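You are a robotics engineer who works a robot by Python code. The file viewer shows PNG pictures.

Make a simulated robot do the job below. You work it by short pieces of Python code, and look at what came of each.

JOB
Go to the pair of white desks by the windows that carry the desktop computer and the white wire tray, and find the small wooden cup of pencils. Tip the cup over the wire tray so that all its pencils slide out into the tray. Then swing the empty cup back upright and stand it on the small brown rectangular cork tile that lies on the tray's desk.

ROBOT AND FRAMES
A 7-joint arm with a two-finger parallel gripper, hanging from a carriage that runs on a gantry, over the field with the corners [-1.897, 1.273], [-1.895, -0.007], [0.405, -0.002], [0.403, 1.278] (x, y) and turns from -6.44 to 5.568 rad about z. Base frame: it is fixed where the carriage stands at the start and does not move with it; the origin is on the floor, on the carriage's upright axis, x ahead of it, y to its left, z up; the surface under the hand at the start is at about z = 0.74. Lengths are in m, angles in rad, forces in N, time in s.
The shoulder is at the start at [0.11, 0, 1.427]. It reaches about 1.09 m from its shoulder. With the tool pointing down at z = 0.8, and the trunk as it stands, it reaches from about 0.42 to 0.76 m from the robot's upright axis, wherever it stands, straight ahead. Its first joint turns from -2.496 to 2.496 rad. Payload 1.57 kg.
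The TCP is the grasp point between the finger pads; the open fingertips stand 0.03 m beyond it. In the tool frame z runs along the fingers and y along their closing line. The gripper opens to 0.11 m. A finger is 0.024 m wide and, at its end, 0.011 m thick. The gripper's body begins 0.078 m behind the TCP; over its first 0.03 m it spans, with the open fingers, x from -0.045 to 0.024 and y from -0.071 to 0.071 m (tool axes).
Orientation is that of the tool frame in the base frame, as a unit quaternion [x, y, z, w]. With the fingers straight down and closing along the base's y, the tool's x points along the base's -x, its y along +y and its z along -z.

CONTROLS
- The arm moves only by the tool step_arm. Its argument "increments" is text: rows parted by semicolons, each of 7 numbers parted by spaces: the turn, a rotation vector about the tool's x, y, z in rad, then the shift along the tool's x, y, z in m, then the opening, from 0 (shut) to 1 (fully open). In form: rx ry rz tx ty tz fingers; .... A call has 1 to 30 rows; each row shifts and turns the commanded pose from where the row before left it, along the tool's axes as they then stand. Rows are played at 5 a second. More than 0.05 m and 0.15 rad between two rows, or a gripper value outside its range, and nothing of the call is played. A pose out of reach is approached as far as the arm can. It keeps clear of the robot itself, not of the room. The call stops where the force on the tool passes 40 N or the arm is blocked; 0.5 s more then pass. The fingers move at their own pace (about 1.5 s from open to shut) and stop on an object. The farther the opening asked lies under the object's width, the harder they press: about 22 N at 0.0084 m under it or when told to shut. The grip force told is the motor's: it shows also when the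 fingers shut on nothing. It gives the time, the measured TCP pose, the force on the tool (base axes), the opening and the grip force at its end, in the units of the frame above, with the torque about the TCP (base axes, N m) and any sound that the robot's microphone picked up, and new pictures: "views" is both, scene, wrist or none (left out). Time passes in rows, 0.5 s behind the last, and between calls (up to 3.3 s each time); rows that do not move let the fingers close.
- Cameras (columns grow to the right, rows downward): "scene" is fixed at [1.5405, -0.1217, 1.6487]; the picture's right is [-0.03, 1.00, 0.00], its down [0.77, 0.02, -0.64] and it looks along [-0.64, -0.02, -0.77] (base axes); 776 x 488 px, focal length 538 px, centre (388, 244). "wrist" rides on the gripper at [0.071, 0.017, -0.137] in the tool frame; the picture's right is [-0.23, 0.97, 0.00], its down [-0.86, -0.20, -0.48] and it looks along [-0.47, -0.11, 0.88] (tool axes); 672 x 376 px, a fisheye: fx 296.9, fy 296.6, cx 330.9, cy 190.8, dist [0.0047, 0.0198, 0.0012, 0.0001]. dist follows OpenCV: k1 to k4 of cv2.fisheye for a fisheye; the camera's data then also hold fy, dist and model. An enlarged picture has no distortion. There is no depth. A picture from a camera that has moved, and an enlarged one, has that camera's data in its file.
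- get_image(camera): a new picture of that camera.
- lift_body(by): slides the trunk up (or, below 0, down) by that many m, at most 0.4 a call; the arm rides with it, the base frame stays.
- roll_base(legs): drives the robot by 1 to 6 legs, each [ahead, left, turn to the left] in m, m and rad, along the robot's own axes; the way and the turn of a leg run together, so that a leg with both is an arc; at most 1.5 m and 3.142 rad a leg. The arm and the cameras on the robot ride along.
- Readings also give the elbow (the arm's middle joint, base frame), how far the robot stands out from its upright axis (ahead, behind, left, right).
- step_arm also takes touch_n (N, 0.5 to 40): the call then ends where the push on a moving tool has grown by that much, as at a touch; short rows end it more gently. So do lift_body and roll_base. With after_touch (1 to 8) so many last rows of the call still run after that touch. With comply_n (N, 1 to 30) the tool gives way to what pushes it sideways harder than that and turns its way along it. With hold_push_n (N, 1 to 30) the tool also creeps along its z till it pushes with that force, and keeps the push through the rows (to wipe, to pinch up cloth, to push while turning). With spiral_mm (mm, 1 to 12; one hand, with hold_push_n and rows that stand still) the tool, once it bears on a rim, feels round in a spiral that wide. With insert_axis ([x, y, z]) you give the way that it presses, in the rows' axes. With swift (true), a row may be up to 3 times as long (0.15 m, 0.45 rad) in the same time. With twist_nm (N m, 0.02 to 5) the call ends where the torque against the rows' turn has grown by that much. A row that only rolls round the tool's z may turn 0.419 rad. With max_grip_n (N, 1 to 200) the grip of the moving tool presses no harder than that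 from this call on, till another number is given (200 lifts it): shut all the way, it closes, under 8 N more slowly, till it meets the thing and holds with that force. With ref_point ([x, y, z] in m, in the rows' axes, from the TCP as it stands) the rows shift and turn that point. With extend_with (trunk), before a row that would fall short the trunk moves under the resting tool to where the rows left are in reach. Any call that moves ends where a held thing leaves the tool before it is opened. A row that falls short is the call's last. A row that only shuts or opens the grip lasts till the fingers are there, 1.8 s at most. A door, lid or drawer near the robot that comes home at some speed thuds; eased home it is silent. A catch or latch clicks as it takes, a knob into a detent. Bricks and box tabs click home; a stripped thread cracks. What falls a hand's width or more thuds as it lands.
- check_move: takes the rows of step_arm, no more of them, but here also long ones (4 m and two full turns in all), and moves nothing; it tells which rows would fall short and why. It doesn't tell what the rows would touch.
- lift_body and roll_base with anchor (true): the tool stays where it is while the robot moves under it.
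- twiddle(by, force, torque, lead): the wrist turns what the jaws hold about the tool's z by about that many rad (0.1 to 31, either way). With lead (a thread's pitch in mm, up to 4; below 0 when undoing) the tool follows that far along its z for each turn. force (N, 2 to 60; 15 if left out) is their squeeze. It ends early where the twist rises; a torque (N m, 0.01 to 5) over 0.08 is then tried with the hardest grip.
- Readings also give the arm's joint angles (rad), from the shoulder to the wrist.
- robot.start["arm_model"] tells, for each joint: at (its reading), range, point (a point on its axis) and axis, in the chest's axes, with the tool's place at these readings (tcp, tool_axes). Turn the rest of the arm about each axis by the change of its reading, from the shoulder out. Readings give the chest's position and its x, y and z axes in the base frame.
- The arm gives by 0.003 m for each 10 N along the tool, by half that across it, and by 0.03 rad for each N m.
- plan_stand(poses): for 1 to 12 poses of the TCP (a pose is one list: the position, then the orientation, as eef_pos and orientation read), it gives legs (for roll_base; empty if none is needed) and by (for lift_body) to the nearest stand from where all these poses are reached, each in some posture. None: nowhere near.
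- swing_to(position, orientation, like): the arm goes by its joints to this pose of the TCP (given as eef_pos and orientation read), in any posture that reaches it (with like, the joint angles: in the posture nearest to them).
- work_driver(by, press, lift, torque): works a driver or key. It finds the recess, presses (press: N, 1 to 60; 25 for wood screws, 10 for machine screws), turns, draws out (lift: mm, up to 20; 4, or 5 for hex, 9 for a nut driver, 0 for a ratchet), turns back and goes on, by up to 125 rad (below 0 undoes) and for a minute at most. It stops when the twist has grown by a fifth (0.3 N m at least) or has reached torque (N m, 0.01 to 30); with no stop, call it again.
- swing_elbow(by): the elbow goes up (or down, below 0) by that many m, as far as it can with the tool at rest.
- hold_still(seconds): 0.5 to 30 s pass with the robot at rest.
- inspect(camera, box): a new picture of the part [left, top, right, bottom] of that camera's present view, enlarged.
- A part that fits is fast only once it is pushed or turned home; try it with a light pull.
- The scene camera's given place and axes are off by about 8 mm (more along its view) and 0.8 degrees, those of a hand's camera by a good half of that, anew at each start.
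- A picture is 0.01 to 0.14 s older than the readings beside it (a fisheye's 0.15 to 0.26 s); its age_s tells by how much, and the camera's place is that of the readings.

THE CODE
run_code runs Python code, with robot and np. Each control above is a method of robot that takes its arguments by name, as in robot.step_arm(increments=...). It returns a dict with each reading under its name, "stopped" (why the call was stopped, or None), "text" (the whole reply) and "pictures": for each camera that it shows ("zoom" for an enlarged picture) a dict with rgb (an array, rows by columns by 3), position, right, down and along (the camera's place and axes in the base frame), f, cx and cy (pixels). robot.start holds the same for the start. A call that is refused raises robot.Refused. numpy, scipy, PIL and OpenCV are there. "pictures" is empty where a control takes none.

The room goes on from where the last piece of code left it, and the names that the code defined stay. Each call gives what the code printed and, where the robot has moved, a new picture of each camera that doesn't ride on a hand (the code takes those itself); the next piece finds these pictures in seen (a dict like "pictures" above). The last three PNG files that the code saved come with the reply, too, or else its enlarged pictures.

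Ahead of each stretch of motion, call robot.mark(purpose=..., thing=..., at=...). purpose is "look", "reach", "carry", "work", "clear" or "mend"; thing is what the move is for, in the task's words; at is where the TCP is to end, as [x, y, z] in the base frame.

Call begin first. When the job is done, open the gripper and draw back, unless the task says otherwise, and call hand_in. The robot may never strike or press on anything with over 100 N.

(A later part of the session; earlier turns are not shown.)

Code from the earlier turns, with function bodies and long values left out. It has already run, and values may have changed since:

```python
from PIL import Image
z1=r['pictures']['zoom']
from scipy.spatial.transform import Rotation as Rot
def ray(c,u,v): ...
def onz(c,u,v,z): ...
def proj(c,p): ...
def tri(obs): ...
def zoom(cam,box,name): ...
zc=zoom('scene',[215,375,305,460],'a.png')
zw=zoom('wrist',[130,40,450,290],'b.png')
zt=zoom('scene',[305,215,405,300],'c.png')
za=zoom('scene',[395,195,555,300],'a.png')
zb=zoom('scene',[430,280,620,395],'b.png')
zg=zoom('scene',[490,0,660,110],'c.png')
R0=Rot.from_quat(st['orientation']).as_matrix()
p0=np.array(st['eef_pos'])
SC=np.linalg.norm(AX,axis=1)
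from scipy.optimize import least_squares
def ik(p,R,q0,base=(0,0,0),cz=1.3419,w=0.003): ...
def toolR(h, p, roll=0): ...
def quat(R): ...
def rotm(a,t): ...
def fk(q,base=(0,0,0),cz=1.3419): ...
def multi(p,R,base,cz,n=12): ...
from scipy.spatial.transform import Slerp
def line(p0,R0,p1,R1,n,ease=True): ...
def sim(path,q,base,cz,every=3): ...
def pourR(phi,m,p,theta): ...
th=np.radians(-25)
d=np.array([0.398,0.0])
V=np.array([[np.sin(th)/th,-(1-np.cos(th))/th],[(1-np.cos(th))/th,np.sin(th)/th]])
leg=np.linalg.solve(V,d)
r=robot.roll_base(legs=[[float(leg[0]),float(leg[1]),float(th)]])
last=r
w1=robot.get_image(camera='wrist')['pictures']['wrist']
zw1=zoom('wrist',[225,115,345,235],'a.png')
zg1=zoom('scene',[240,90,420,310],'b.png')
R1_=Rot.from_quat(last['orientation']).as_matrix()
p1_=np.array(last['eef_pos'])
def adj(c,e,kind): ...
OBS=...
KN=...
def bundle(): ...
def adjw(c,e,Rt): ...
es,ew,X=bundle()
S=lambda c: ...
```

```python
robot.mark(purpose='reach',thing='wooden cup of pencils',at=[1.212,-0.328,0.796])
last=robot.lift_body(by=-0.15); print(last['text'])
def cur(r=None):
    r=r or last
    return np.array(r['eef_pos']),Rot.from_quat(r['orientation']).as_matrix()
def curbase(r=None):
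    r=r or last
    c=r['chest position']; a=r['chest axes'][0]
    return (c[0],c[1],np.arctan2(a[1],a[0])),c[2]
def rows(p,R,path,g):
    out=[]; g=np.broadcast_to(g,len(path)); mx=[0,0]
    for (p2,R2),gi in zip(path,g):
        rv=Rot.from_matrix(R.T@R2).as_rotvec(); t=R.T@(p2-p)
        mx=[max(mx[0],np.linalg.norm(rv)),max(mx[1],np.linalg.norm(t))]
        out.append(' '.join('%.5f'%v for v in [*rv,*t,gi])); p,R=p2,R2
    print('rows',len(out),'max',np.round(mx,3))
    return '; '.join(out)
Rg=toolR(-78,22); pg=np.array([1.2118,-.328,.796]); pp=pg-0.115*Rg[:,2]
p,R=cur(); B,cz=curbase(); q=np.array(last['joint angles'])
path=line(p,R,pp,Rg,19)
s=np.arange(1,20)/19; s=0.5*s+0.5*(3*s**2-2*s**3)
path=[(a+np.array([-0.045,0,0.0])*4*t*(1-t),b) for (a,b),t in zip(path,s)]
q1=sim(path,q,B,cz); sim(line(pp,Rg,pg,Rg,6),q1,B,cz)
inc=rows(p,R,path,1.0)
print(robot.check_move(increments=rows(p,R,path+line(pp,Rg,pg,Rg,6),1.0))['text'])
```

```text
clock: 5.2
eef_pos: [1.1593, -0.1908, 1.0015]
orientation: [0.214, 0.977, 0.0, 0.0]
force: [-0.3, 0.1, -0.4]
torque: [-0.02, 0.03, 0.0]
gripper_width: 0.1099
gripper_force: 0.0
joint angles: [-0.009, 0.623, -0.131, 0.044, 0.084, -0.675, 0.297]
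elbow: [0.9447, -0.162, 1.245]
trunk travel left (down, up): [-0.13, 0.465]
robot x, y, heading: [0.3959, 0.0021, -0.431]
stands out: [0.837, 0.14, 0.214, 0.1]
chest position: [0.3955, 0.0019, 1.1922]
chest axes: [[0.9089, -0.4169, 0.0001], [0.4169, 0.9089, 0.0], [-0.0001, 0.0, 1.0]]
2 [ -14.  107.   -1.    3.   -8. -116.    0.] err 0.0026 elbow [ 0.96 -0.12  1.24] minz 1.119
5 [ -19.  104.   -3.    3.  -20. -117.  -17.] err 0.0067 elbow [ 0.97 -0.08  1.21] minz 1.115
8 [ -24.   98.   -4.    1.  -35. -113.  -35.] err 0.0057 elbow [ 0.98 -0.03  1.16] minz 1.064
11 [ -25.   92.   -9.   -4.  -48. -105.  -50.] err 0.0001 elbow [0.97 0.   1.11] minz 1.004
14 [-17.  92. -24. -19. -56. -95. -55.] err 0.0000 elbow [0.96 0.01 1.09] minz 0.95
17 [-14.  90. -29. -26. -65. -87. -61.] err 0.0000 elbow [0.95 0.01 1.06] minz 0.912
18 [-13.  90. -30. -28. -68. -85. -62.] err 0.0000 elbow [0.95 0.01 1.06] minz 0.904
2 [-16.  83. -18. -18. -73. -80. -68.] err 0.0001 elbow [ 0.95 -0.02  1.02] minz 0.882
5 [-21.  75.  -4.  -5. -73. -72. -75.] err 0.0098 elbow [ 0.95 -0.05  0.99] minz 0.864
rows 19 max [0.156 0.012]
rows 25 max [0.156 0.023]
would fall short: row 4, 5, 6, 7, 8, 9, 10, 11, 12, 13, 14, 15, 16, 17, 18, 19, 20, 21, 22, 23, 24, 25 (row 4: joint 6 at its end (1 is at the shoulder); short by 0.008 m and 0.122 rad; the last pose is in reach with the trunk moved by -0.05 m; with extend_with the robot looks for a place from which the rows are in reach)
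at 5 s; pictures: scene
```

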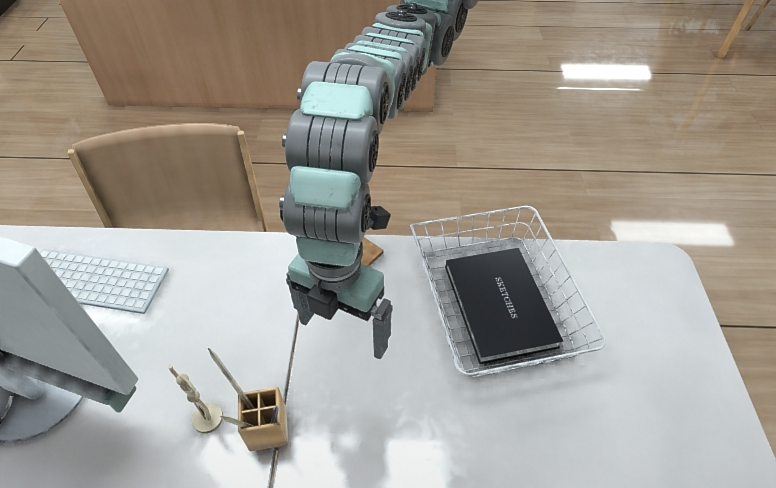

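```python
for dz in (-.03,-.05,-.07):
    qa,e=ik(pp,Rg,q1,B,cz+dz,w=5e-4); qb,e2=ik(pg,Rg,qa,B,cz+dz,w=5e-4); qc,e3=ik(pg+[.01,0,0],Rg,qb,B,cz+dz,w=5e-4)
    print(dz,np.degrees(qa*SC).round(),e,np.degrees(qb*SC).round(),e2,e3)
def jpath(q,qa,B,cz,n,pend,Rend):
    s=np.arange(1,n+1)/n; s=0.6*s+0.4*(3*s**2-2*s**3)
    pc,Rc=cur(); pf,Rf,_=fk(q,*curbase()); pe,Re,_=fk(qa,B,cz)
    out=[]
    for t in s:
        a,b,_=fk(q+(qa-q)*t,B,cz); out.append((a+(pc-pf)*(1-t)+(pend-pe)*t,b))
    out[-1]=(pend,Rend); return out
dz=-.05
qa,e=ik(pp,Rg,q1,B,cz+dz,w=5e-4)
path=jpath(q,qa,B,cz+dz,20,pp,Rg)
print(np.array([a for a,b in path]))
full=[(a-[0,0,dz],b) for a,b in path+line(pp,Rg,pg,Rg,6)]
print(robot.check_move(increments=rows(p,R,full,1.0))['text'])
```

```text
-0.03 [-10.  95. -35. -32. -64. -85. -62.] 8.800771952999725e-07 [-21.  78.  -5.  -5. -72. -74. -78.] 0.0020949352386517403 0.009308306131380489
-0.05 [ -9.  99. -37. -35. -61. -85. -62.] 1.2981120744594282e-06 [-14.  84. -14. -15. -73. -76. -73.] 8.754026643896155e-06 0.004706677840874224
-0.07 [ -8. 102. -39. -37. -59. -85. -63.] 1.6529316409105827e-06 [-10.  89. -20. -22. -72. -76. -71.] 4.358736373167614e-06 0.0005310184191133027
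[[ 1.1579 -0.1941  0.9415]
 [ 1.156  -0.198   0.9303]
 [ 1.1537 -0.2027  0.9186]
 [ 1.1511 -0.2079  0.9067]
 [ 1.1482 -0.2136  0.8951]
 [ 1.1454 -0.2197  0.8843]
 [ 1.1429 -0.2259  0.8745]
 [ 1.1409 -0.232   0.866 ]
 [ 1.1399 -0.2378  0.859 ]
 [ 1.1399 -0.2428  0.8534]
 [ 1.1411 -0.2469  0.8492]
 [ 1.1437 -0.2496  0.8463]
 [ 1.1475 -0.251   0.8444]
 [ 1.1525 -0.2507  0.8432]
 [ 1.1583 -0.2488  0.8424]
 [ 1.1648 -0.2455  0.8418]
 [ 1.1714 -0.2409  0.8413]
 [ 1.178  -0.2355  0.8407]
 [ 1.1842 -0.2296  0.8399]
 [ 1.1896 -0.2237  0.8391]]
rows 26 max [0.151 0.023]
every row is in reach
at 5 s; pictures: scene
```

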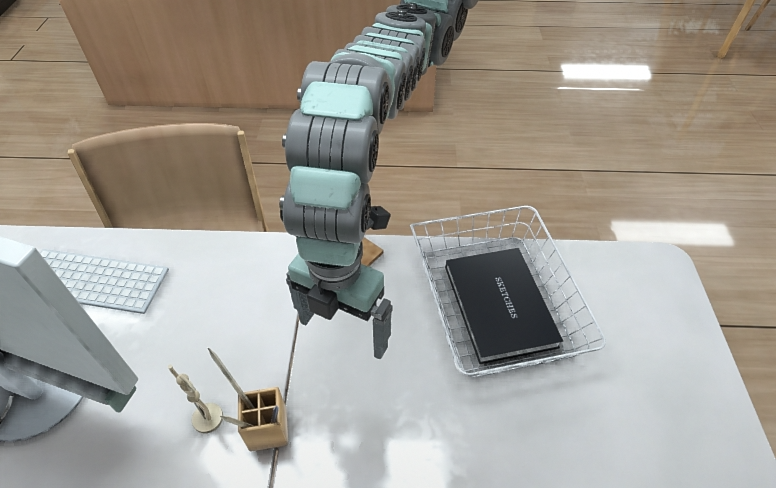

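```python
def boxpts(lo,hi,n=5):
    g=np.meshgrid(*[np.linspace(a,b,max(2,int(np.ceil((b-a)/.01))+1)) for a,b in zip(lo,hi)]); return np.stack(g,-1).reshape(-1,3)
def handpts(w=.11):
    return np.vstack([boxpts((-.012,w/2,-.09),(.012,w/2+.016,.03)),boxpts((-.012,-w/2-.016,-.09),(.012,-w/2,.03)),boxpts((-.028,-.06,-.13),(.028,.06,-.078)),boxpts((-.047,-.018,-.12),(-.02,.018,-.078)),boxpts((.055,0,-.16),(.095,.035,-.125)),boxpts((-.035,-.035,-.23),(.035,.035,-.13))])
HP=handpts()
Rc=Rot.from_rotvec([0,0,np.radians(12)]).as_matrix()
def seg(a,b,n=15): return np.linspace(a,b,n)
tip1=onz(S(z1),277,62,.922); print('tip1',tip1)
cupP=np.vstack([boxpts((-.032,-.032,0),(.032,.032,.095))@Rc.T+[1.2118,-.328,.74],seg(X['blue'],[1.225,-.305,.83]),seg(X['pen2'],[1.235,-.345,.83]),seg(tip1,[1.195,-.352,.83])])
TR=[onz(S(c),u,v,.815) for c,u,v in [(za,90,137),(za,660,48),(zb,728,285),(zb,122,405)]]; print(np.array(TR))
trayP=np.vstack([seg(TR[i],TR[(i+1)%4],60) for i in range(4)])
from scipy.spatial import cKDTree
def clr(path,P,H=None):
    T=cKDTree(P); H=HP if H is None else H
    return np.array([T.query(a+H@b.T)[0].min() for a,b in path]).round(3)
print('old',clr(path,cupP))
dz=-.06
qa,e=ik(pp,Rg,q1,B,cz+dz,w=5e-4)
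n=21
jp=jpath(q,qa,B,cz+dz,n,pp,Rg)
s=np.arange(1,n+1)/n; s=0.6*s+0.4*(3*s**2-2*s**3)
ps=p+[0,0,dz]
path=[(np.array([a[0]+.003*4*t*(1-t),ps[1]+(pp[1]-ps[1])*t**2,a[2]+0.003*4*t*(1-t)]),b) for (a,b),t in zip(jp,s)]
print('new',clr(path,cupP),clr(path,trayP))
q2=sim(path,q,B,cz+dz)
full=[(a-[0,0,dz],b) for a,b in path+line(pp,Rg,pg,Rg,6)]
print(robot.check_move(increments=rows(p,R,full,1.0))['text'])
print(clr(line(pp,Rg,pg,Rg,6),cupP))
```

```text
tip1 [ 1.1533 -0.3997  0.922 ]
[[ 0.7997 -0.0892  0.815 ]
 [ 0.7367  0.1737  0.815 ]
 [ 1.0753  0.2545  0.815 ]
 [ 1.138  -0.0072  0.815 ]]
old [0.093 0.084 0.074 0.064 0.055 0.046 0.037 0.029 0.022 0.016 0.012 0.01  0.009 0.008 0.009 0.012 0.021 0.028 0.038 0.048]
new [0.087 0.08  0.073 0.066 0.06  0.053 0.048 0.044 0.042 0.04  0.039 0.04  0.04  0.04  0.04  0.04  0.041 0.043 0.044 0.046 0.048] [0.147 0.139 0.133 0.127 0.124 0.122 0.121 0.118 0.114 0.109 0.104 0.1   0.096 0.091 0.087 0.086 0.085 0.08  0.076 0.073 0.07 ]
2 [  -1.  105.  -19.    9.   -2. -115.   10.] err 0.0000 elbow [ 0.95 -0.14  1.17] minz 1.057
5 [  -3.  103.  -23.    5.  -12. -113.   -1.] err 0.0000 elbow [ 0.96 -0.11  1.14] minz 1.048
8 [  -6.  101.  -26.   -0.  -23. -110.  -15.] err 0.0000 elbow [ 0.96 -0.07  1.12] minz 1.01
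11 [  -8.   99.  -30.   -6.  -35. -106.  -30.] err 0.0000 elbow [ 0.96 -0.03  1.09] minz 0.976
14 [  -8.   97.  -35.  -14.  -46. -101.  -44.] err 0.0000 elbow [ 0.96 -0.01  1.07] minz 0.947
17 [ -6.  97. -40. -21. -55. -95. -57.] err 0.0000 elbow [ 0.95 -0.    1.05] minz 0.922
20 [ -3.  97. -45. -28. -61. -89. -66.] err 0.0000 elbow [ 0.94 -0.    1.04] minz 0.904
rows 27 max [0.143 0.023]
every row is in reach
[0.037 0.025 0.023 0.023 0.023 0.023]
at 5 s; pictures: scene
```

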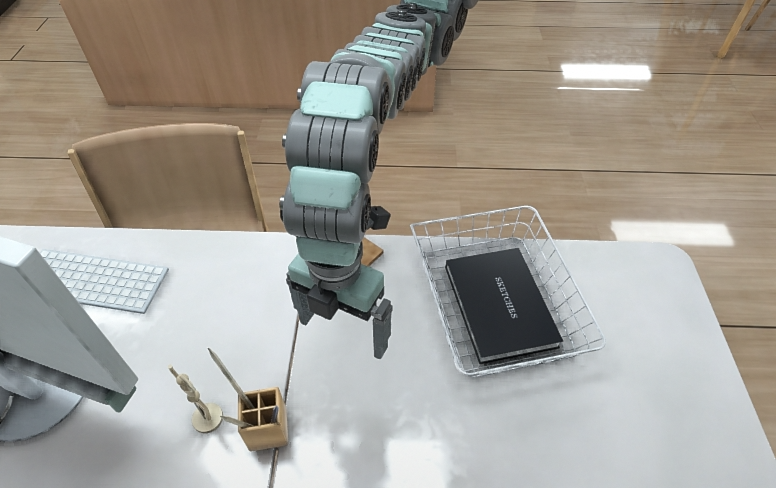

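```python
robot.mark(purpose='reach',thing='wooden cup of pencils',at=pg.tolist())
last=robot.lift_body(by=dz); p,R=cur(); print(p)
last=robot.step_arm(increments=rows(p,R,path,1.0),views='wrist'); print(last['text'])
w2=last['pictures']['wrist']; Image.fromarray(w2['rgb']).save('a.png')
p2_,R2_=cur(); print(p2_-pp,Rot.from_matrix(Rg.T@R2_).as_rotvec())
```

```text
[ 1.1585 -0.1914  0.9423]
rows 21 max [0.143 0.011]
clock: 11.3
eef_pos: [1.1904, -0.2232, 0.8386]
orientation: [0.642, -0.523, 0.435, 0.353]
force: [1.0, 0.4, -0.6]
torque: [0.0, 0.01, -0.02]
gripper_width: 0.1099
gripper_force: 0.0
joint angles: [-0.25, 0.599, -0.267, -0.183, -1.073, -0.478, -1.045]
elbow: [0.9577, 0.0167, 1.0635]
joints allow a turn about the tool's z of: [4.712, -1.92]
trunk travel left (down, up): [-0.07, 0.525]
robot x, y, heading: [0.3959, 0.0021, -0.431]
stands out: [0.888, 0.14, 0.381, 0.1]
chest position: [0.396, 0.0012, 1.1327]
chest axes: [[0.909, -0.4169, 0.0001], [0.4169, 0.909, 0.0], [-0.0001, 0.0, 1.0]]
[ 0.0008  0.0005 -0.0005] [-0.0037  0.0028  0.0034]
at 11 s; pictures: scene, a.png
```

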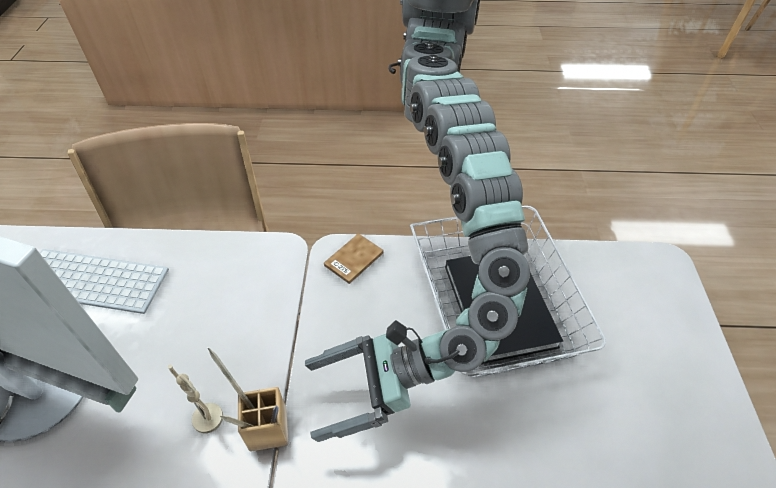

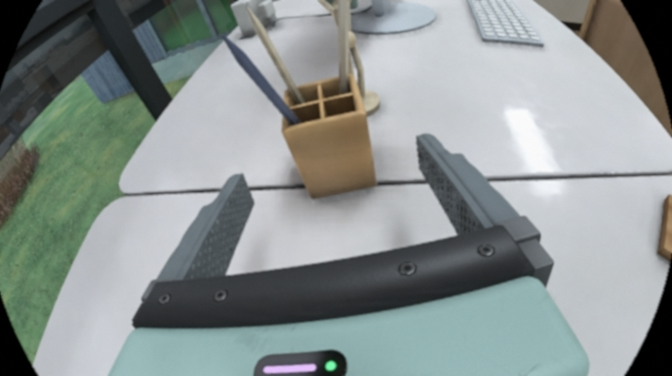

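```python
zw2=zoom('wrist',[215,5,425,215],'a.png')
from PIL import ImageDraw
def over(c,pts,name):
    im=Image.fromarray(c['rgb']); d=ImageDraw.Draw(im)
    for P in pts:
        u,v=proj(c,P); d.ellipse([u-2,v-2,u+2,v+2],outline='red')
    im.save(name)
corn=[np.array([1.2118,-.328,z])+Rc@[a*.032,b*.032,0] for z in (.74,.836) for a in (-1,1) for b in (-1,1)]
over(adjw(zw2,ew,R2_),corn+[X['cross'],X['blue'],X['pen2']],'b.png')
zg2=zoom('scene',[200,310,440,470],'c.png')
over(S(zg2),corn+[p2_+R2_@np.array([.008,s*y,0.03]) for s in (-1,1) for y in (.055,.066)],'c.png')
```

```text
at 11 s; pictures: a.png, b.png, c.png
```

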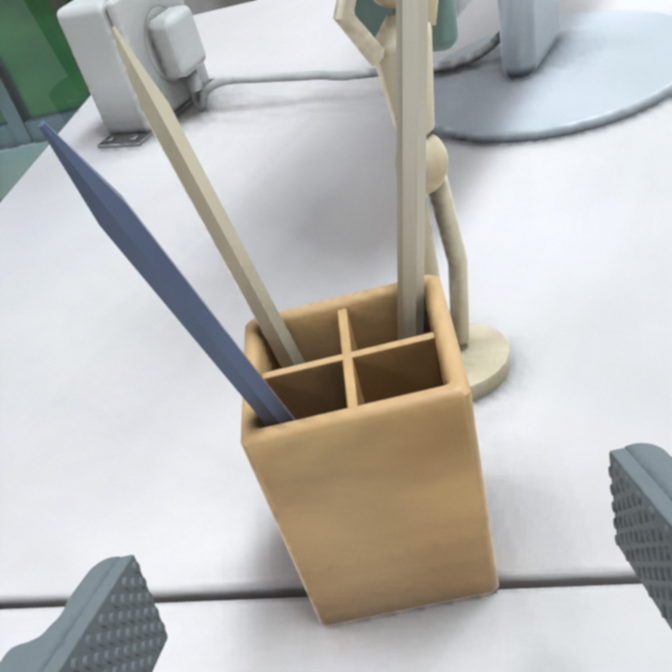

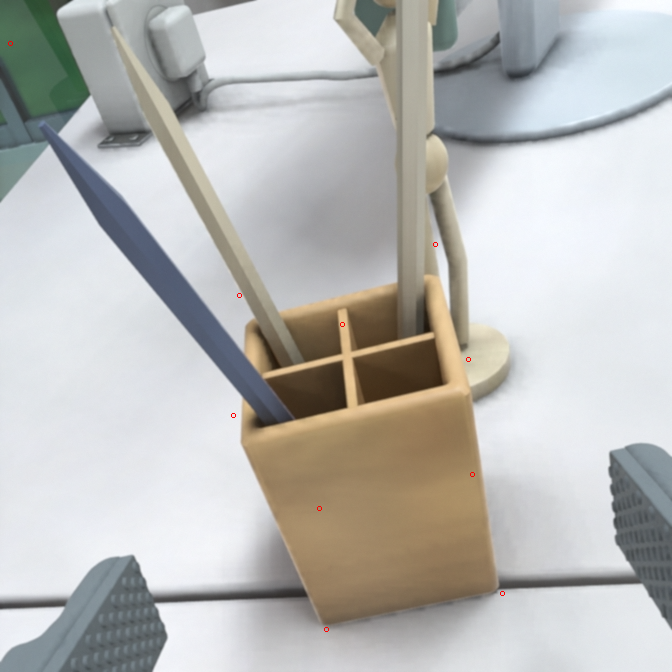

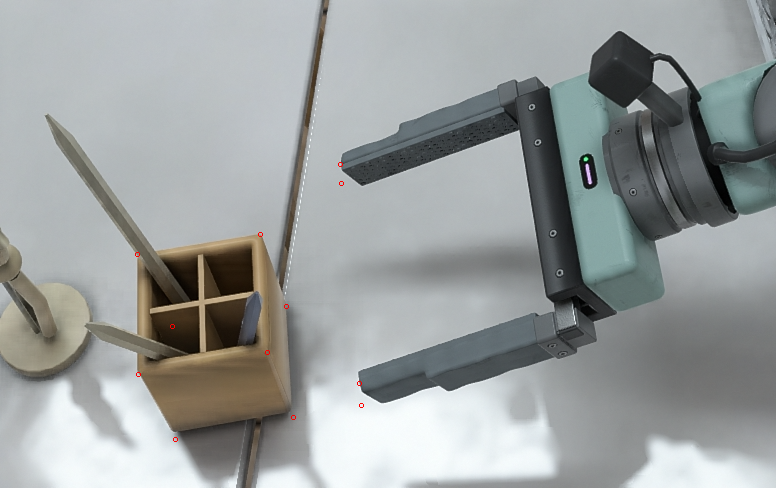

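```python
OBS['cross'].append((zw2,R2_,348,355)); OBS['d_near'].append((zw2,R2_,434,335)); OBS['d_right'].append((zw2,R2_,342,310))
OBS['blue'].append((zw2,R2_,44,125)); OBS['pen2'].append((zw2,R2_,114,27)); OBS['bot_fl'].append((zw2,R2_,321,625))
OBS['bot_nl']=[(zw1,R1_,377,88),(zw2,R2_,499,590)]
KN+=[(zg2,'s',p2_+R2_@np.array([.008,.0605,.03]),342,162),(zg2,'s',p2_+R2_@np.array([.008,-.0605,.03]),361,381)]
es,ew,X=bundle()
for k,v in X.items(): print(k,v)
W=adjw(zw2,ew,R2_); zr=X['cross'][2]
a,b=onz(W,263,376,zr),onz(W,434,335,zr); print(a,b,np.degrees(np.arctan2(*(a-b)[1::-1])))
a,b=onz(W,321,625,.742),onz(W,499,590,.742); print(a,b,np.degrees(np.arctan2(*(a-b)[1::-1])))
a,b=onz(S(zc),384,289,zr),onz(S(zc),380,107,zr); print(a,b,np.degrees(np.arctan2(*(a-b)[1::-1])))
a,b=onz(S(zc),285,212,zr),onz(S(zc),476,181,zr); print(a,b,np.degrees(np.arctan2(*(a-b)[1::-1])))
```

```text
cost 16.92986070511263 scene [ 0.0051  0.0051  0.0073  0.0034 -0.0105  0.0031] wrist [ 0.0021  0.0005 -0.0032  0.0006  0.0082  0.0009]
book0 [ 0.8549 -0.0145  0.7644]
book1 [0.8184 0.1412 0.7667]
book2 [1.0412 0.1956 0.7655]
book3 [1.08   0.0407 0.768 ]
tile0 [ 0.7718 -0.2049  0.7453]
tile1 [ 0.8168 -0.1473  0.7433]
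tile2 [ 0.9022 -0.215   0.7443]
tile3 [ 0.8564 -0.2734  0.7444]
tray0 [ 0.7987 -0.089   0.8077]
cross [ 1.2134 -0.331   0.8255]
d_near [ 1.1874 -0.3365  0.8254]
d_right [ 1.219  -0.3568  0.8258]
in_nl [ 1.1821 -0.3101  0.8256]
blue [ 1.2443 -0.2829  0.9149]
pen2 [ 1.2601 -0.3612  0.9108]
bot_fl [ 1.2384 -0.2921  0.7409]
bot_nl [ 1.1749 -0.3057  0.7411]
[ 1.2397 -0.3255  0.8255] [ 1.1872 -0.3365  0.8255] 11.755968264515882
[ 1.2383 -0.2922  0.742 ] [ 1.1747 -0.305   0.742 ] 11.423303772253451
[ 1.2394 -0.3255  0.8255] [ 1.1876 -0.3362  0.8255] 11.725964981771117
[ 1.2189 -0.3568  0.8255] [ 1.2082 -0.3055  0.8255] -78.27228640583097
at 11 s; pictures: none, as the robot has not moved
```

```python
Rg=toolR(-78.3,22); pg=np.array([1.2125,-.330,.7925])
p,R=cur()
path=line(p,R,pg,Rg,8)+[(pg,Rg)]*3
g=[1,1,1,1,.97,.92,.86,.8,.8,0,0]
inc=rows(p,R,path,g)
c=robot.check_move(increments=inc); print(c['text'])
if 'every row' in c['text']:
    robot.mark(purpose='reach',thing='wooden cup of pencils',at=pg.tolist())
    last=robot.step_arm(increments=inc,views='wrist'); print(last['text'])
    Image.fromarray(last['pictures']['wrist']['rgb']).save('a.png')
    zg3=zoom('scene',[160,320,400,480],'b.png')
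```

```text
rows 11 max [0.001 0.018]
every row is in reach
clock: 14.7
eef_pos: [1.2156, -0.3299, 0.793]
orientation: [0.647, -0.52, 0.434, 0.351]
force: [-0.5, 0.6, 2.8]
mean force: [-0.21, 0.0, 0.89]
torque: [-0.02, -0.01, -0.02]
gripper_width: 0.0656
gripper_force: 21.9
joint angles: [-0.227, 0.503, -0.136, -0.08, -1.267, -0.438, -1.264]
elbow: [0.9625, -0.0588, 0.988]
joints allow a turn about the tool's z of: [4.538, -1.745]
trunk travel left (down, up): [-0.07, 0.525]
robot x, y, heading: [0.3959, 0.0021, -0.431]
stands out: [0.937, 0.14, 0.299, 0.1]
chest position: [0.396, 0.001, 1.1327]
chest axes: [[0.909, -0.4169, 0.0001], [0.4169, 0.909, 0.0], [-0.0001, 0.0001, 1.0]]
at 15 s; pictures: scene, a.png, b.png
```

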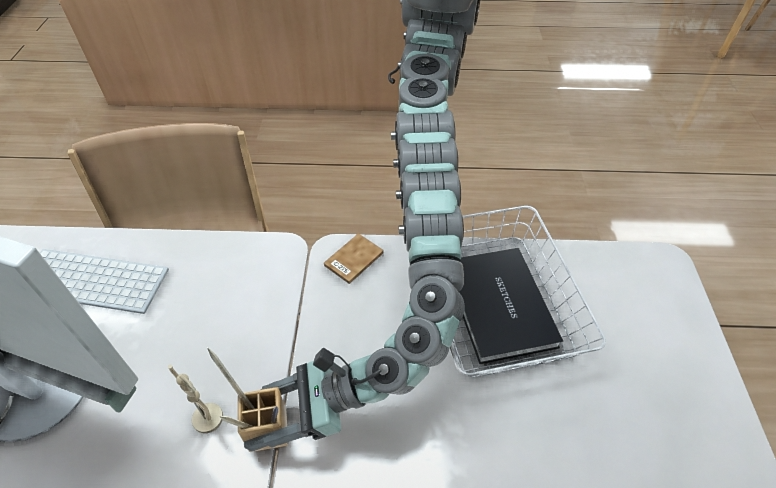

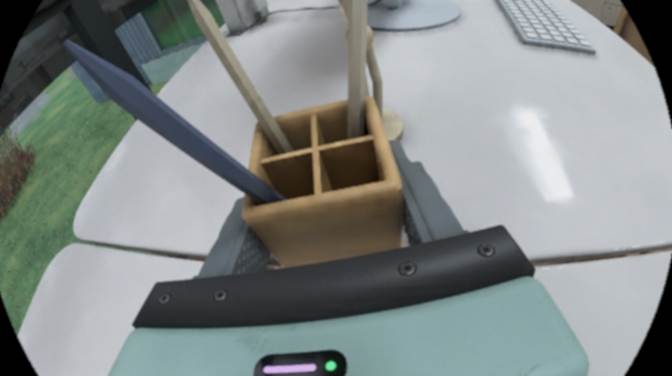

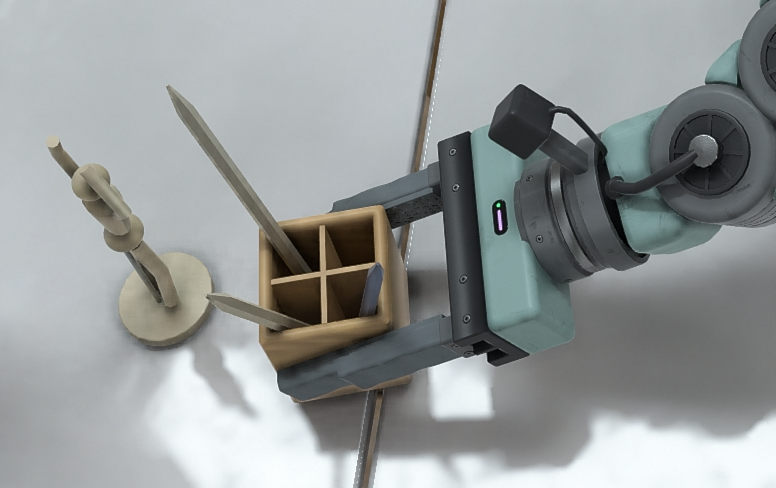

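```python
pG,RG_=cur(); w3=last['pictures']['wrist']
zw3=zoom('wrist',[225,80,425,280],'a.png')
print('cross now',tri([(S(zg3),323,271),(adjw(w3,ew,RG_),315,149)]))
cup0=np.array([1.2145,-.331,.7405]); Rcup=Rot.from_rotvec([0,0,np.arctan2(RG_[1,2],RG_[0,2])+np.pi/2]).as_matrix()
cup_t=RG_.T@(cup0-pG); cupR_t=RG_.T@Rcup; print(cup_t,cupR_t, np.degrees(np.arcsin(-RG_[2,2])))
CP=boxpts((-.033,-.033,0),(.033,.033,.086))@cupR_t.T+cup_t
HC=np.vstack([handpts(.066),CP])
TR=[onz(S(c),u,v,.81) for c,u,v in [(za,90,137),(za,660,48),(zb,728,285),(zb,122,405)]]; print(np.array(TR))
trayP=np.vstack([seg(TR[i],TR[(i+1)%4],60) for i in range(4)])
bk=np.mean([X['book%d'%i] for i in range(4)],0); print(bk,np.mean(TR,0))
A=np.array([np.cos(np.radians(13.7)),np.sin(np.radians(13.7)),0]); Bv=np.array([-A[1],A[0],0])
def at(s,b,z): return np.array([bk[0],bk[1],z])+s*A+b*Bv
from scipy.interpolate import PchipInterpolator
from scipy.spatial.transform import RotationSpline
def through(keys,ts):
    T=[k[0] for k in keys]; P=PchipInterpolator(T,[k[1] for k in keys]); Rs=Slerp(T,Rot.from_matrix([k[2] for k in keys]))
    return [(P(t),Rs(t).as_matrix()) for t in ts]
B0,cz0=curbase(); q=np.array(last['joint angles'])
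Bp=(0.233,0.09,B0[2]+np.radians(18)); czp=cz0+0.135
pa,Ra,_=fk(q,Bp,czp); print(pa)
keys=[(0,pa,Ra),(13,at(.118,-.005,.888),pourR(85,193.7,15,22)),(19,at(.108,-.005,.885),pourR(110,193.7,12,22)),(23,at(.08,-.005,.912),pourR(125,193.7,9,22)),(27,at(.05,-.005,.94),pourR(140,193.7,5,22))]
path=through(keys,range(1,28))
qq=sim(path,q,Bp,czp); print(clr(path,trayP,HC))
```

```text
cross now (array([ 1.2138, -0.3306,  0.826 ]), [np.float64(0.0008566260078635519), np.float64(0.0008566260078636698)])
[-0.0483  0.0012  0.0206] [[ 0.0031 -0.3772  0.9261]
 [-1.     -0.0012  0.0028]
 [ 0.     -0.9261 -0.3772]] 22.162732492825683
[[ 0.7989 -0.0907  0.81  ]
 [ 0.7343  0.1741  0.81  ]
 [ 1.0749  0.2581  0.81  ]
 [ 1.1396 -0.0058  0.81  ]]
[0.9486 0.0907 0.7661] [0.9369 0.0839 0.81  ]
[1.1117 0.0266 0.9276]
2 [ -7.  86. -28. -22. -73. -78. -46.] err 0.0000 elbow [0.78 0.22 1.12] minz 0.977
5 [ -4.  83. -35. -19. -76. -82. -24.] err 0.0000 elbow [0.76 0.23 1.1 ] minz 0.962
8 [ -3.  78. -38. -14. -81. -85.  -4.] err 0.0000 elbow [0.75 0.23 1.08] minz 0.948
11 [ -4.  73. -39.  -8. -86. -87.  16.] err 0.0000 elbow [0.74 0.24 1.05] minz 0.936
14 [  4.  67. -48.  -5. -93. -88.  30.] err 0.0000 elbow [0.72 0.23 1.04] minz 0.93
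17 [  13.   62.  -57.   -5. -103.  -87.   42.] err 0.0000 elbow [0.7  0.21 1.03] minz 0.923
20 [  29.   55.  -72.  -11. -115.  -86.   55.] err 0.0000 elbow [0.68 0.19 1.02] minz 0.927
23 [  24.   16.  -72.   42. -148.  -54.   45.] err 0.0001 elbow [0.6  0.24 0.97] minz 0.944
26 [  13.    7.  -72.   70. -151.  -32.   52.] err 0.0000 elbow [0.56 0.26 0.97] minz 0.955
[0.058 0.055 0.052 0.047 0.041 0.036 0.031 0.028 0.026 0.025 0.026 0.029 0.032 0.034 0.033 0.032 0.032 0.033 0.035 0.038 0.039 0.041 0.043 0.045
 0.048 0.05  0.052]
at 15 s; pictures: a.png
```

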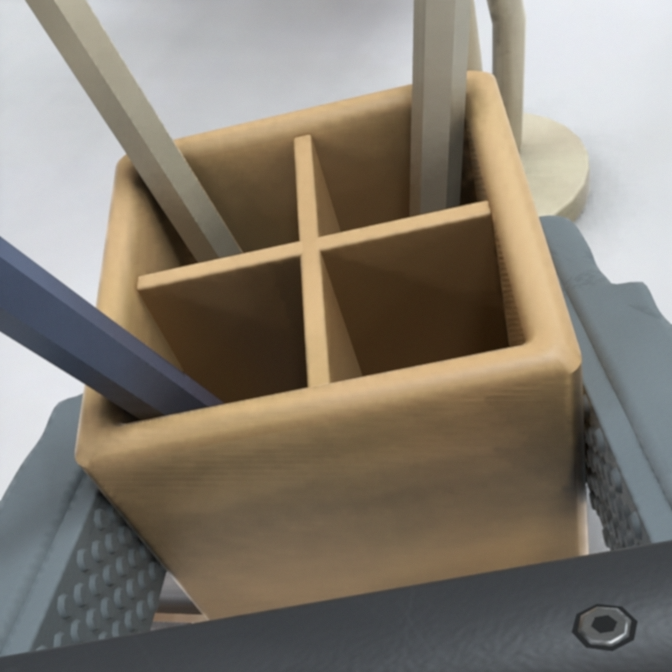

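```python
def leg_to(x,y,h):
    bx,by,bh=last['robot x, y, heading']; th=h-bh
    d=rotm((0,0,1),-bh)[:2,:2]@np.array([x-bx,y-by])
    if abs(th)>1e-6:
        V=np.array([[np.sin(th)/th,-(1-np.cos(th))/th],[(1-np.cos(th))/th,np.sin(th)/th]]); d=np.linalg.solve(V,d)
    return [float(d[0]),float(d[1]),float(th)]
Bp=(0.20,0.20,B0[2]+np.radians(13)); pa,Ra,_=fk(q,Bp,czp)
robot.mark(purpose='carry',thing='wooden cup of pencils',at=pa.tolist())
last=robot.lift_body(by=0.135); print(last['eef_pos'],last['gripper_width'],last['force'],last['stopped'])
if last['stopped'] is None and last['gripper_width']>0.06:
    last=robot.roll_base(legs=[leg_to(*Bp)]); print(last['text'])
w4=robot.get_image(camera='wrist')['pictures']['wrist']; Image.fromarray(w4['rgb']).save('a.png'); p4_,R4_=cur()
```

```text
[1.2151, -0.3296, 0.8945] 0.0448 [0.2, -0.5, 0.8] the held thing left the tool; the commanded pose is now the measured one
at 17 s; pictures: scene, a.png
```

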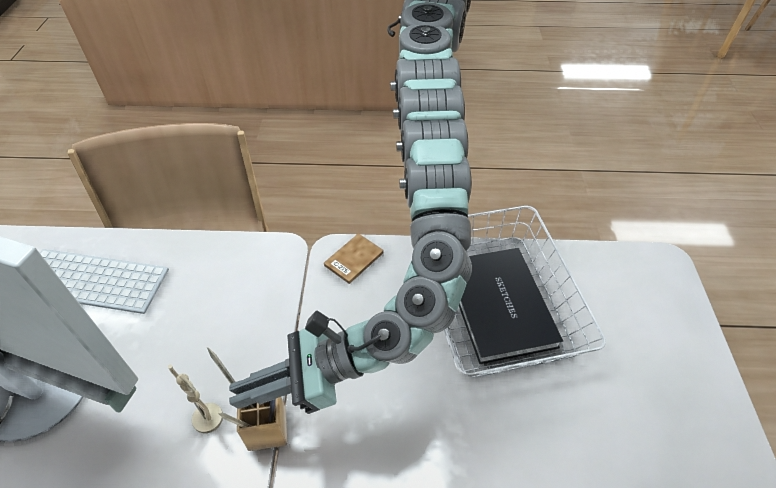

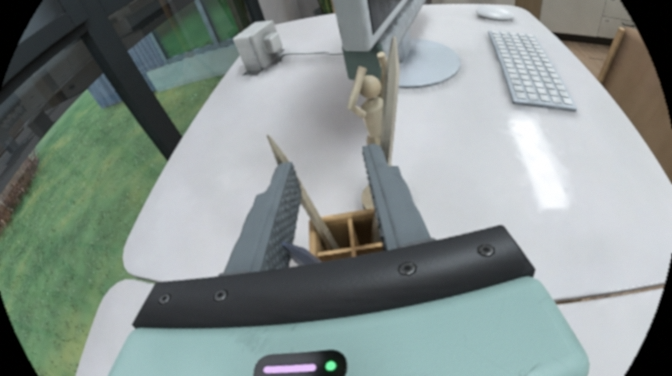

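```python
print(last['text'])
r=robot.get_image(camera='wrist'); print(r['text']); print([k for k in r]); w5=r['pictures']['wrist']; Image.fromarray(w5['rgb']).save('a.png')
zg4=zoom('scene',[160,320,320,470],'b.png')
zw5=zoom('wrist',[230,80,430,280],'c.png')
```

```text
clock: 16.6
eef_pos: [1.2151, -0.3296, 0.8945]
orientation: [0.647, -0.518, 0.434, 0.353]
force: [0.2, -0.5, 0.8]
torque: [0.02, 0.01, -0.04]
gripper_width: 0.0448
gripper_force: 0.1
joint angles: [-0.232, 0.513, -0.134, -0.093, -1.267, -0.435, -1.25]
elbow: [0.9649, -0.0587, 1.0911]
trunk travel left (down, up): [-0.167, 0.428]
robot x, y, heading: [0.3958, 0.0021, -0.431]
stands out: [0.929, 0.14, 0.299, 0.1]
chest position: [0.3962, 0.0017, 1.228]
chest axes: [[0.909, -0.4169, 0.0003], [0.4169, 0.909, 0.0001], [-0.0003, 0.0, 1.0]]
stopped: the held thing left the tool; the commanded pose is now the measured one
taken
['stopped', 'text', 'taken', 'pictures']
at 17 s; pictures: a.png, b.png, c.png
```

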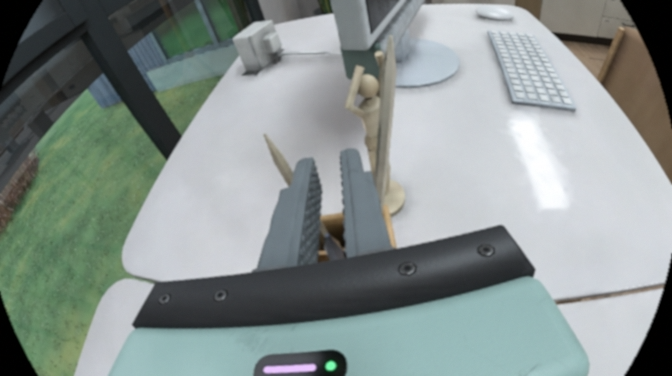

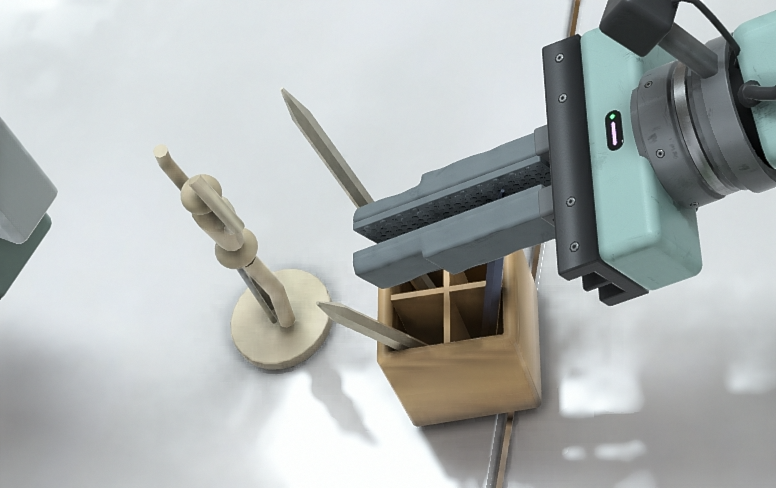

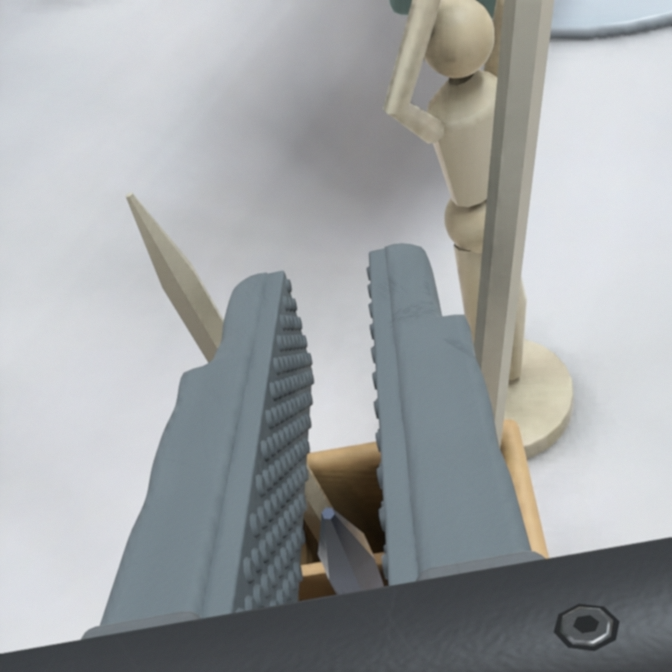

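```python
last=robot.hold_still(seconds=0.5); print(last['text'])
zg5=zoom('scene',[215,375,305,460],'a.png')
zw6=zoom('wrist',[230,80,430,280],'b.png')
print(onz(S(zg4),447,288,.8255),onz(S(zg4),415,427,.741),onz(S(zg4),541,408,.741))
print('before',onz(S(zc),382,197,.8255),onz(S(zc),328,440,.741),onz(S(zc),551,400,.741))
print('mannequin',onz(S(z1),273,305,.748),onz(S(zg4),281,316,.748))
```

```text
clock: 17.6
eef_pos: [1.2137, -0.3302, 0.8942]
orientation: [0.647, -0.519, 0.433, 0.352]
force: [-0.2, -0.4, 0.4]
mean force: [0.53, 0.33, 0.64]
torque: [-0.02, -0.02, 0.02]
gripper_width: 0.0076
gripper_force: 21.9
joint angles: [-0.22, 0.515, -0.143, -0.094, -1.265, -0.436, -1.243]
elbow: [0.9643, -0.0606, 1.0906]
trunk travel left (down, up): [-0.167, 0.428]
robot x, y, heading: [0.3959, 0.0021, -0.431]
stands out: [0.913, 0.14, 0.298, 0.1]
chest position: [0.396, 0.0012, 1.2293]
chest axes: [[0.909, -0.4169, 0.0001], [0.4169, 0.909, 0.0], [-0.0001, 0.0, 1.0]]
[ 1.2125 -0.3323  0.8255] [ 1.2525 -0.357   0.741 ] [ 1.2407 -0.2938  0.741 ]
before [ 1.2137 -0.3308  0.8255] [ 1.253  -0.3548  0.741 ] [ 1.2393 -0.2917  0.741 ]
mannequin [ 1.2003 -0.4375  0.748 ] [ 1.1997 -0.4375  0.748 ]
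at 18 s; pictures: scene, a.png, b.png
```

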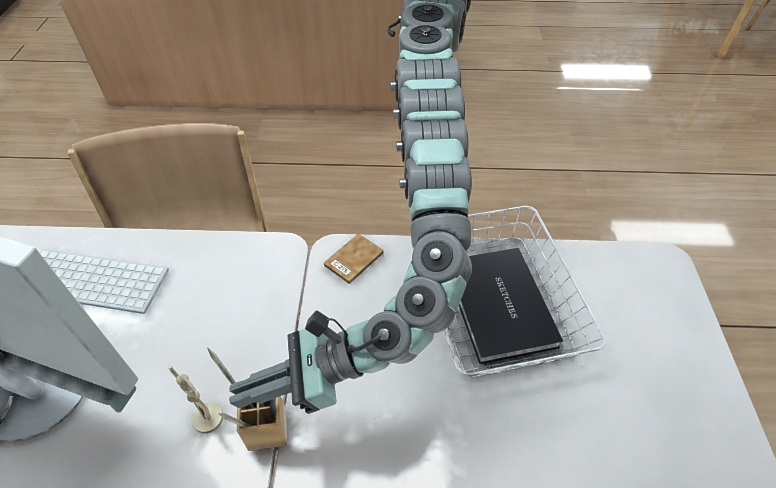

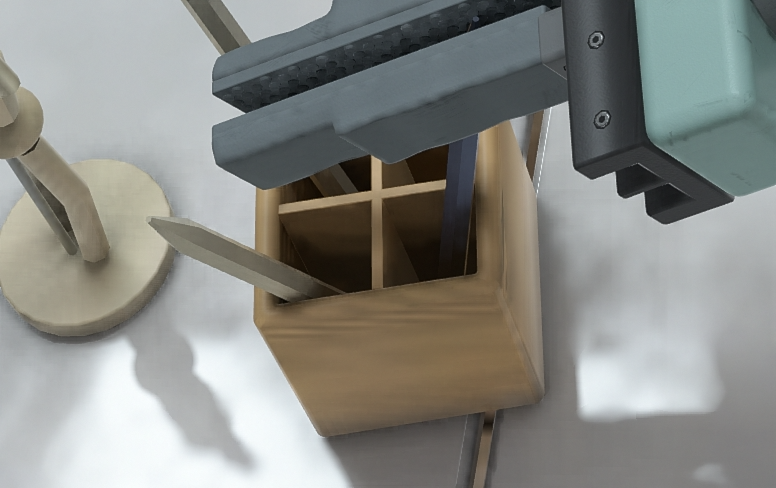

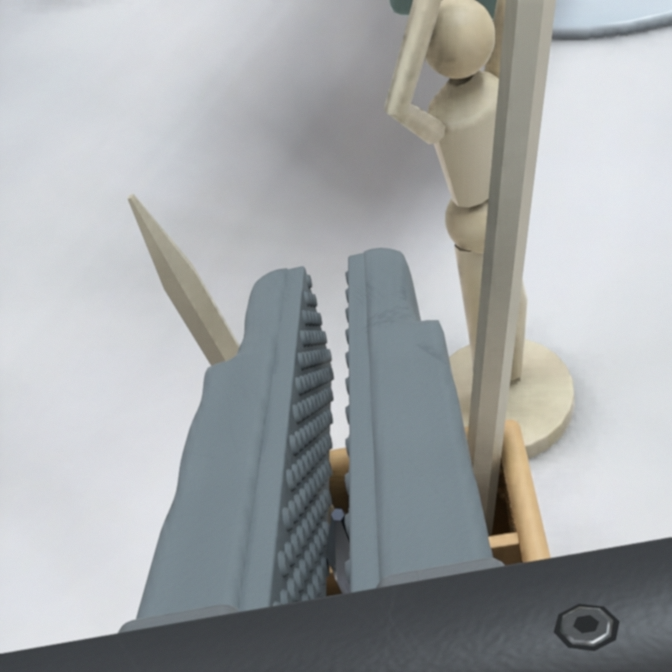

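```python
Rg=toolR(-79,22); pg=np.array([1.2115,-.3335,.785]); hb=np.array([-np.cos(np.radians(-79)),-np.sin(np.radians(-79)),0])
robot.mark(purpose='mend',thing='wooden cup of pencils',at=pg.tolist())
p,R=cur()
pb=p+0.018*hb+[0,0,-0.004]
path=[(p,R)]+line(p,R,pb,Rg,3)+[(pb,Rg)]
last=robot.step_arm(increments=rows(p,R,path,[.22,.22,.3,1,1]),views='wrist'); print(last['text'])
Image.fromarray(last['pictures']['wrist']['rgb']).save('a.png')
zg6=zoom('scene',[160,320,320,470],'b.png')
```

```text
rows 5 max [0.01  0.008]
clock: 19.8
eef_pos: [1.2091, -0.3125, 0.8911]
orientation: [0.638, -0.529, 0.433, 0.355]
force: [1.3, -0.4, -0.6]
torque: [0.03, 0.01, 0.04]
gripper_width: 0.1097
gripper_force: 0.1
joint angles: [-0.236, 0.501, -0.152, -0.075, -1.255, -0.456, -1.246]
elbow: [0.9632, -0.0497, 1.0816]
joints allow a turn about the tool's z of: [4.538, -1.745]
trunk travel left (down, up): [-0.167, 0.428]
robot x, y, heading: [0.3959, 0.0021, -0.431]
stands out: [0.943, 0.14, 0.315, 0.1]
chest position: [0.3959, 0.0013, 1.2293]
chest axes: [[0.909, -0.4169, 0.0], [0.4169, 0.909, 0.0], [0.0, 0.0, 1.0]]
at 20 s; pictures: scene, a.png, b.png
```

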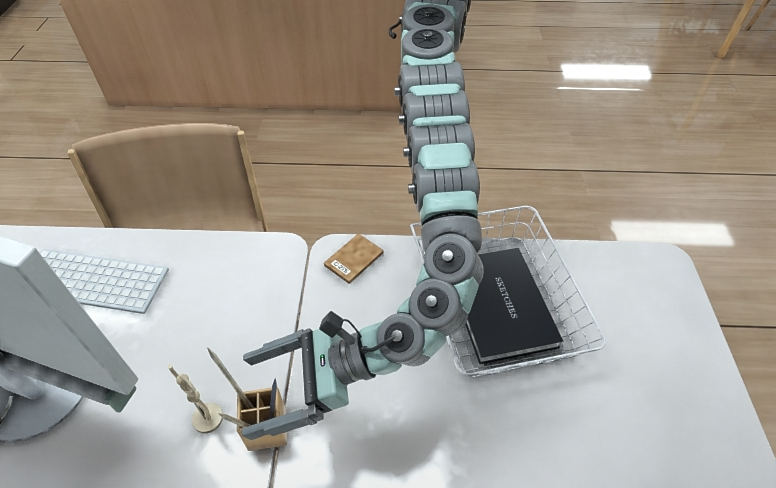

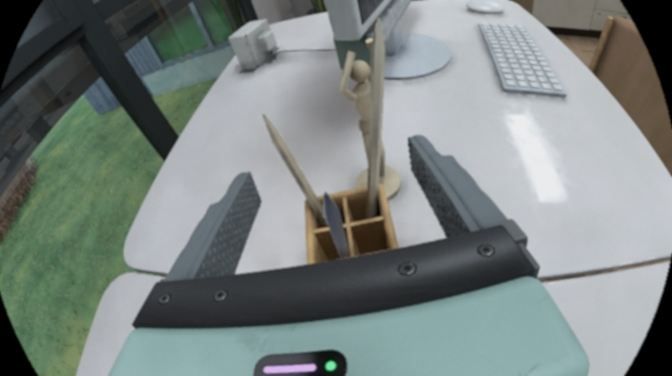

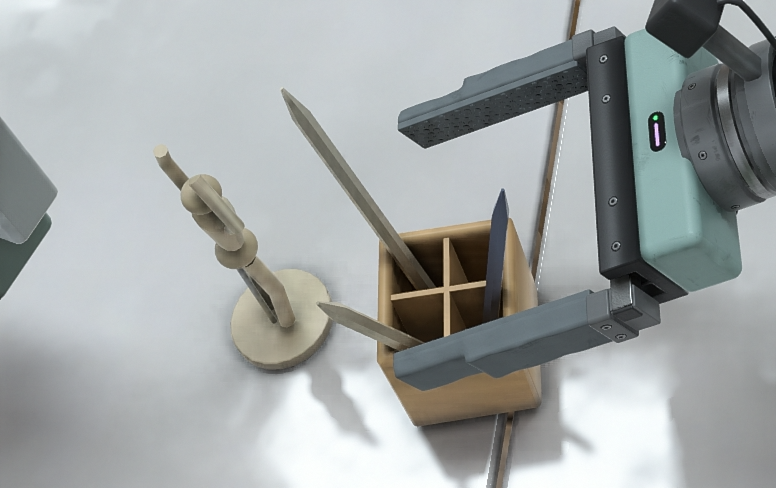

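```python
a,b=onz(S(zg6),447,338,.8255),onz(S(zg6),446,239,.8255); print(np.degrees(np.arctan2(*(a-b)[1::-1])),onz(S(zg6),447,288,.8255))
a,b=onz(S(zg6),392,297,.8255),onz(S(zg6),486,282,.8255); print(np.degrees(np.arctan2(*(a-b)[1::-1])))
robot.mark(purpose='mend',thing='wooden cup of pencils',at=pg.tolist())
last=robot.lift_body(by=-0.10); p,R=cur(); print(p,last['force'],last['stopped'])
path=line(p,R,pg,Rg,4)+[(pg,Rg)]*4
last=robot.step_arm(increments=rows(p,R,path,[1,.92,.85,.78,0,0,0,0]),max_grip_n=200,views='wrist'); print(last['text'])
w7=last['pictures']['wrist']; pG,RG_=cur(); Image.fromarray(w7['rgb']).save('a.png')
zg7=zoom('scene',[160,320,400,480],'b.png')
if last['gripper_width']>0.06:
    path=line(pg,Rg,pg+[0,0,.02],Rg,5)+[(pg+[0,0,.02],Rg)]*3
    last=robot.step_arm(increments=rows(pg,Rg,path,0),views='wrist'); print(last['text'])
    w8=last['pictures']['wrist']; Image.fromarray(w8['rgb']).save('b.png')
    zg8=zoom('scene',[160,320,400,480],'c.png')
```

```text
11.148249506020854 [ 1.2125 -0.3323  0.8255]
-78.42894021091996
[ 1.2112 -0.3118  0.7913] [0.5, 0.3, 0.3] None
rows 8 max [0.003 0.007]
clock: 24.2
eef_pos: [1.2111, -0.3339, 0.7843]
orientation: [0.64, -0.528, 0.43, 0.356]
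force: [0.6, 0.6, -0.8]
mean force: [0.07, 0.17, 0.0]
torque: [0.01, 0.0, -0.01]
gripper_width: 0.0658
gripper_force: 22.1
joint angles: [-0.278, 0.476, -0.098, -0.04, -1.264, -0.445, -1.337]
elbow: [0.9598, -0.06, 0.9665]
joints allow a turn about the tool's z of: [4.363, -1.571]
trunk travel left (down, up): [-0.067, 0.528]
robot x, y, heading: [0.3959, 0.0021, -0.431]
stands out: [0.935, 0.14, 0.3, 0.1]
chest position: [0.3962, 0.0008, 1.1306]
chest axes: [[0.909, -0.4169, 0.0], [0.4169, 0.909, 0.0], [0.0, 0.0, 1.0]]
rows 8 max [0.    0.005]
clock: 25.9
eef_pos: [1.2091, -0.3341, 0.8041]
orientation: [0.641, -0.527, 0.43, 0.356]
force: [0.3, -1.6, -1.4]
mean force: [-0.13, -0.51, -0.99]
torque: [-0.01, 0.0, -0.02]
gripper_width: 0.0658
gripper_force: 21.9
joint angles: [-0.215, 0.524, -0.145, -0.101, -1.253, -0.44, -1.234]
elbow: [0.9686, -0.0622, 1.0039]
joints allow a turn about the tool's z of: [4.538, -1.745]
trunk travel left (down, up): [-0.067, 0.528]
robot x, y, heading: [0.3959, 0.0021, -0.431]
stands out: [0.934, 0.14, 0.296, 0.1]
chest position: [0.3961, 0.0008, 1.1306]
chest axes: [[0.909, -0.4169, -0.0001], [0.4169, 0.909, 0.0], [0.0001, 0.0, 1.0]]
at 26 s; pictures: scene, a.png, b.png, c.png
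```

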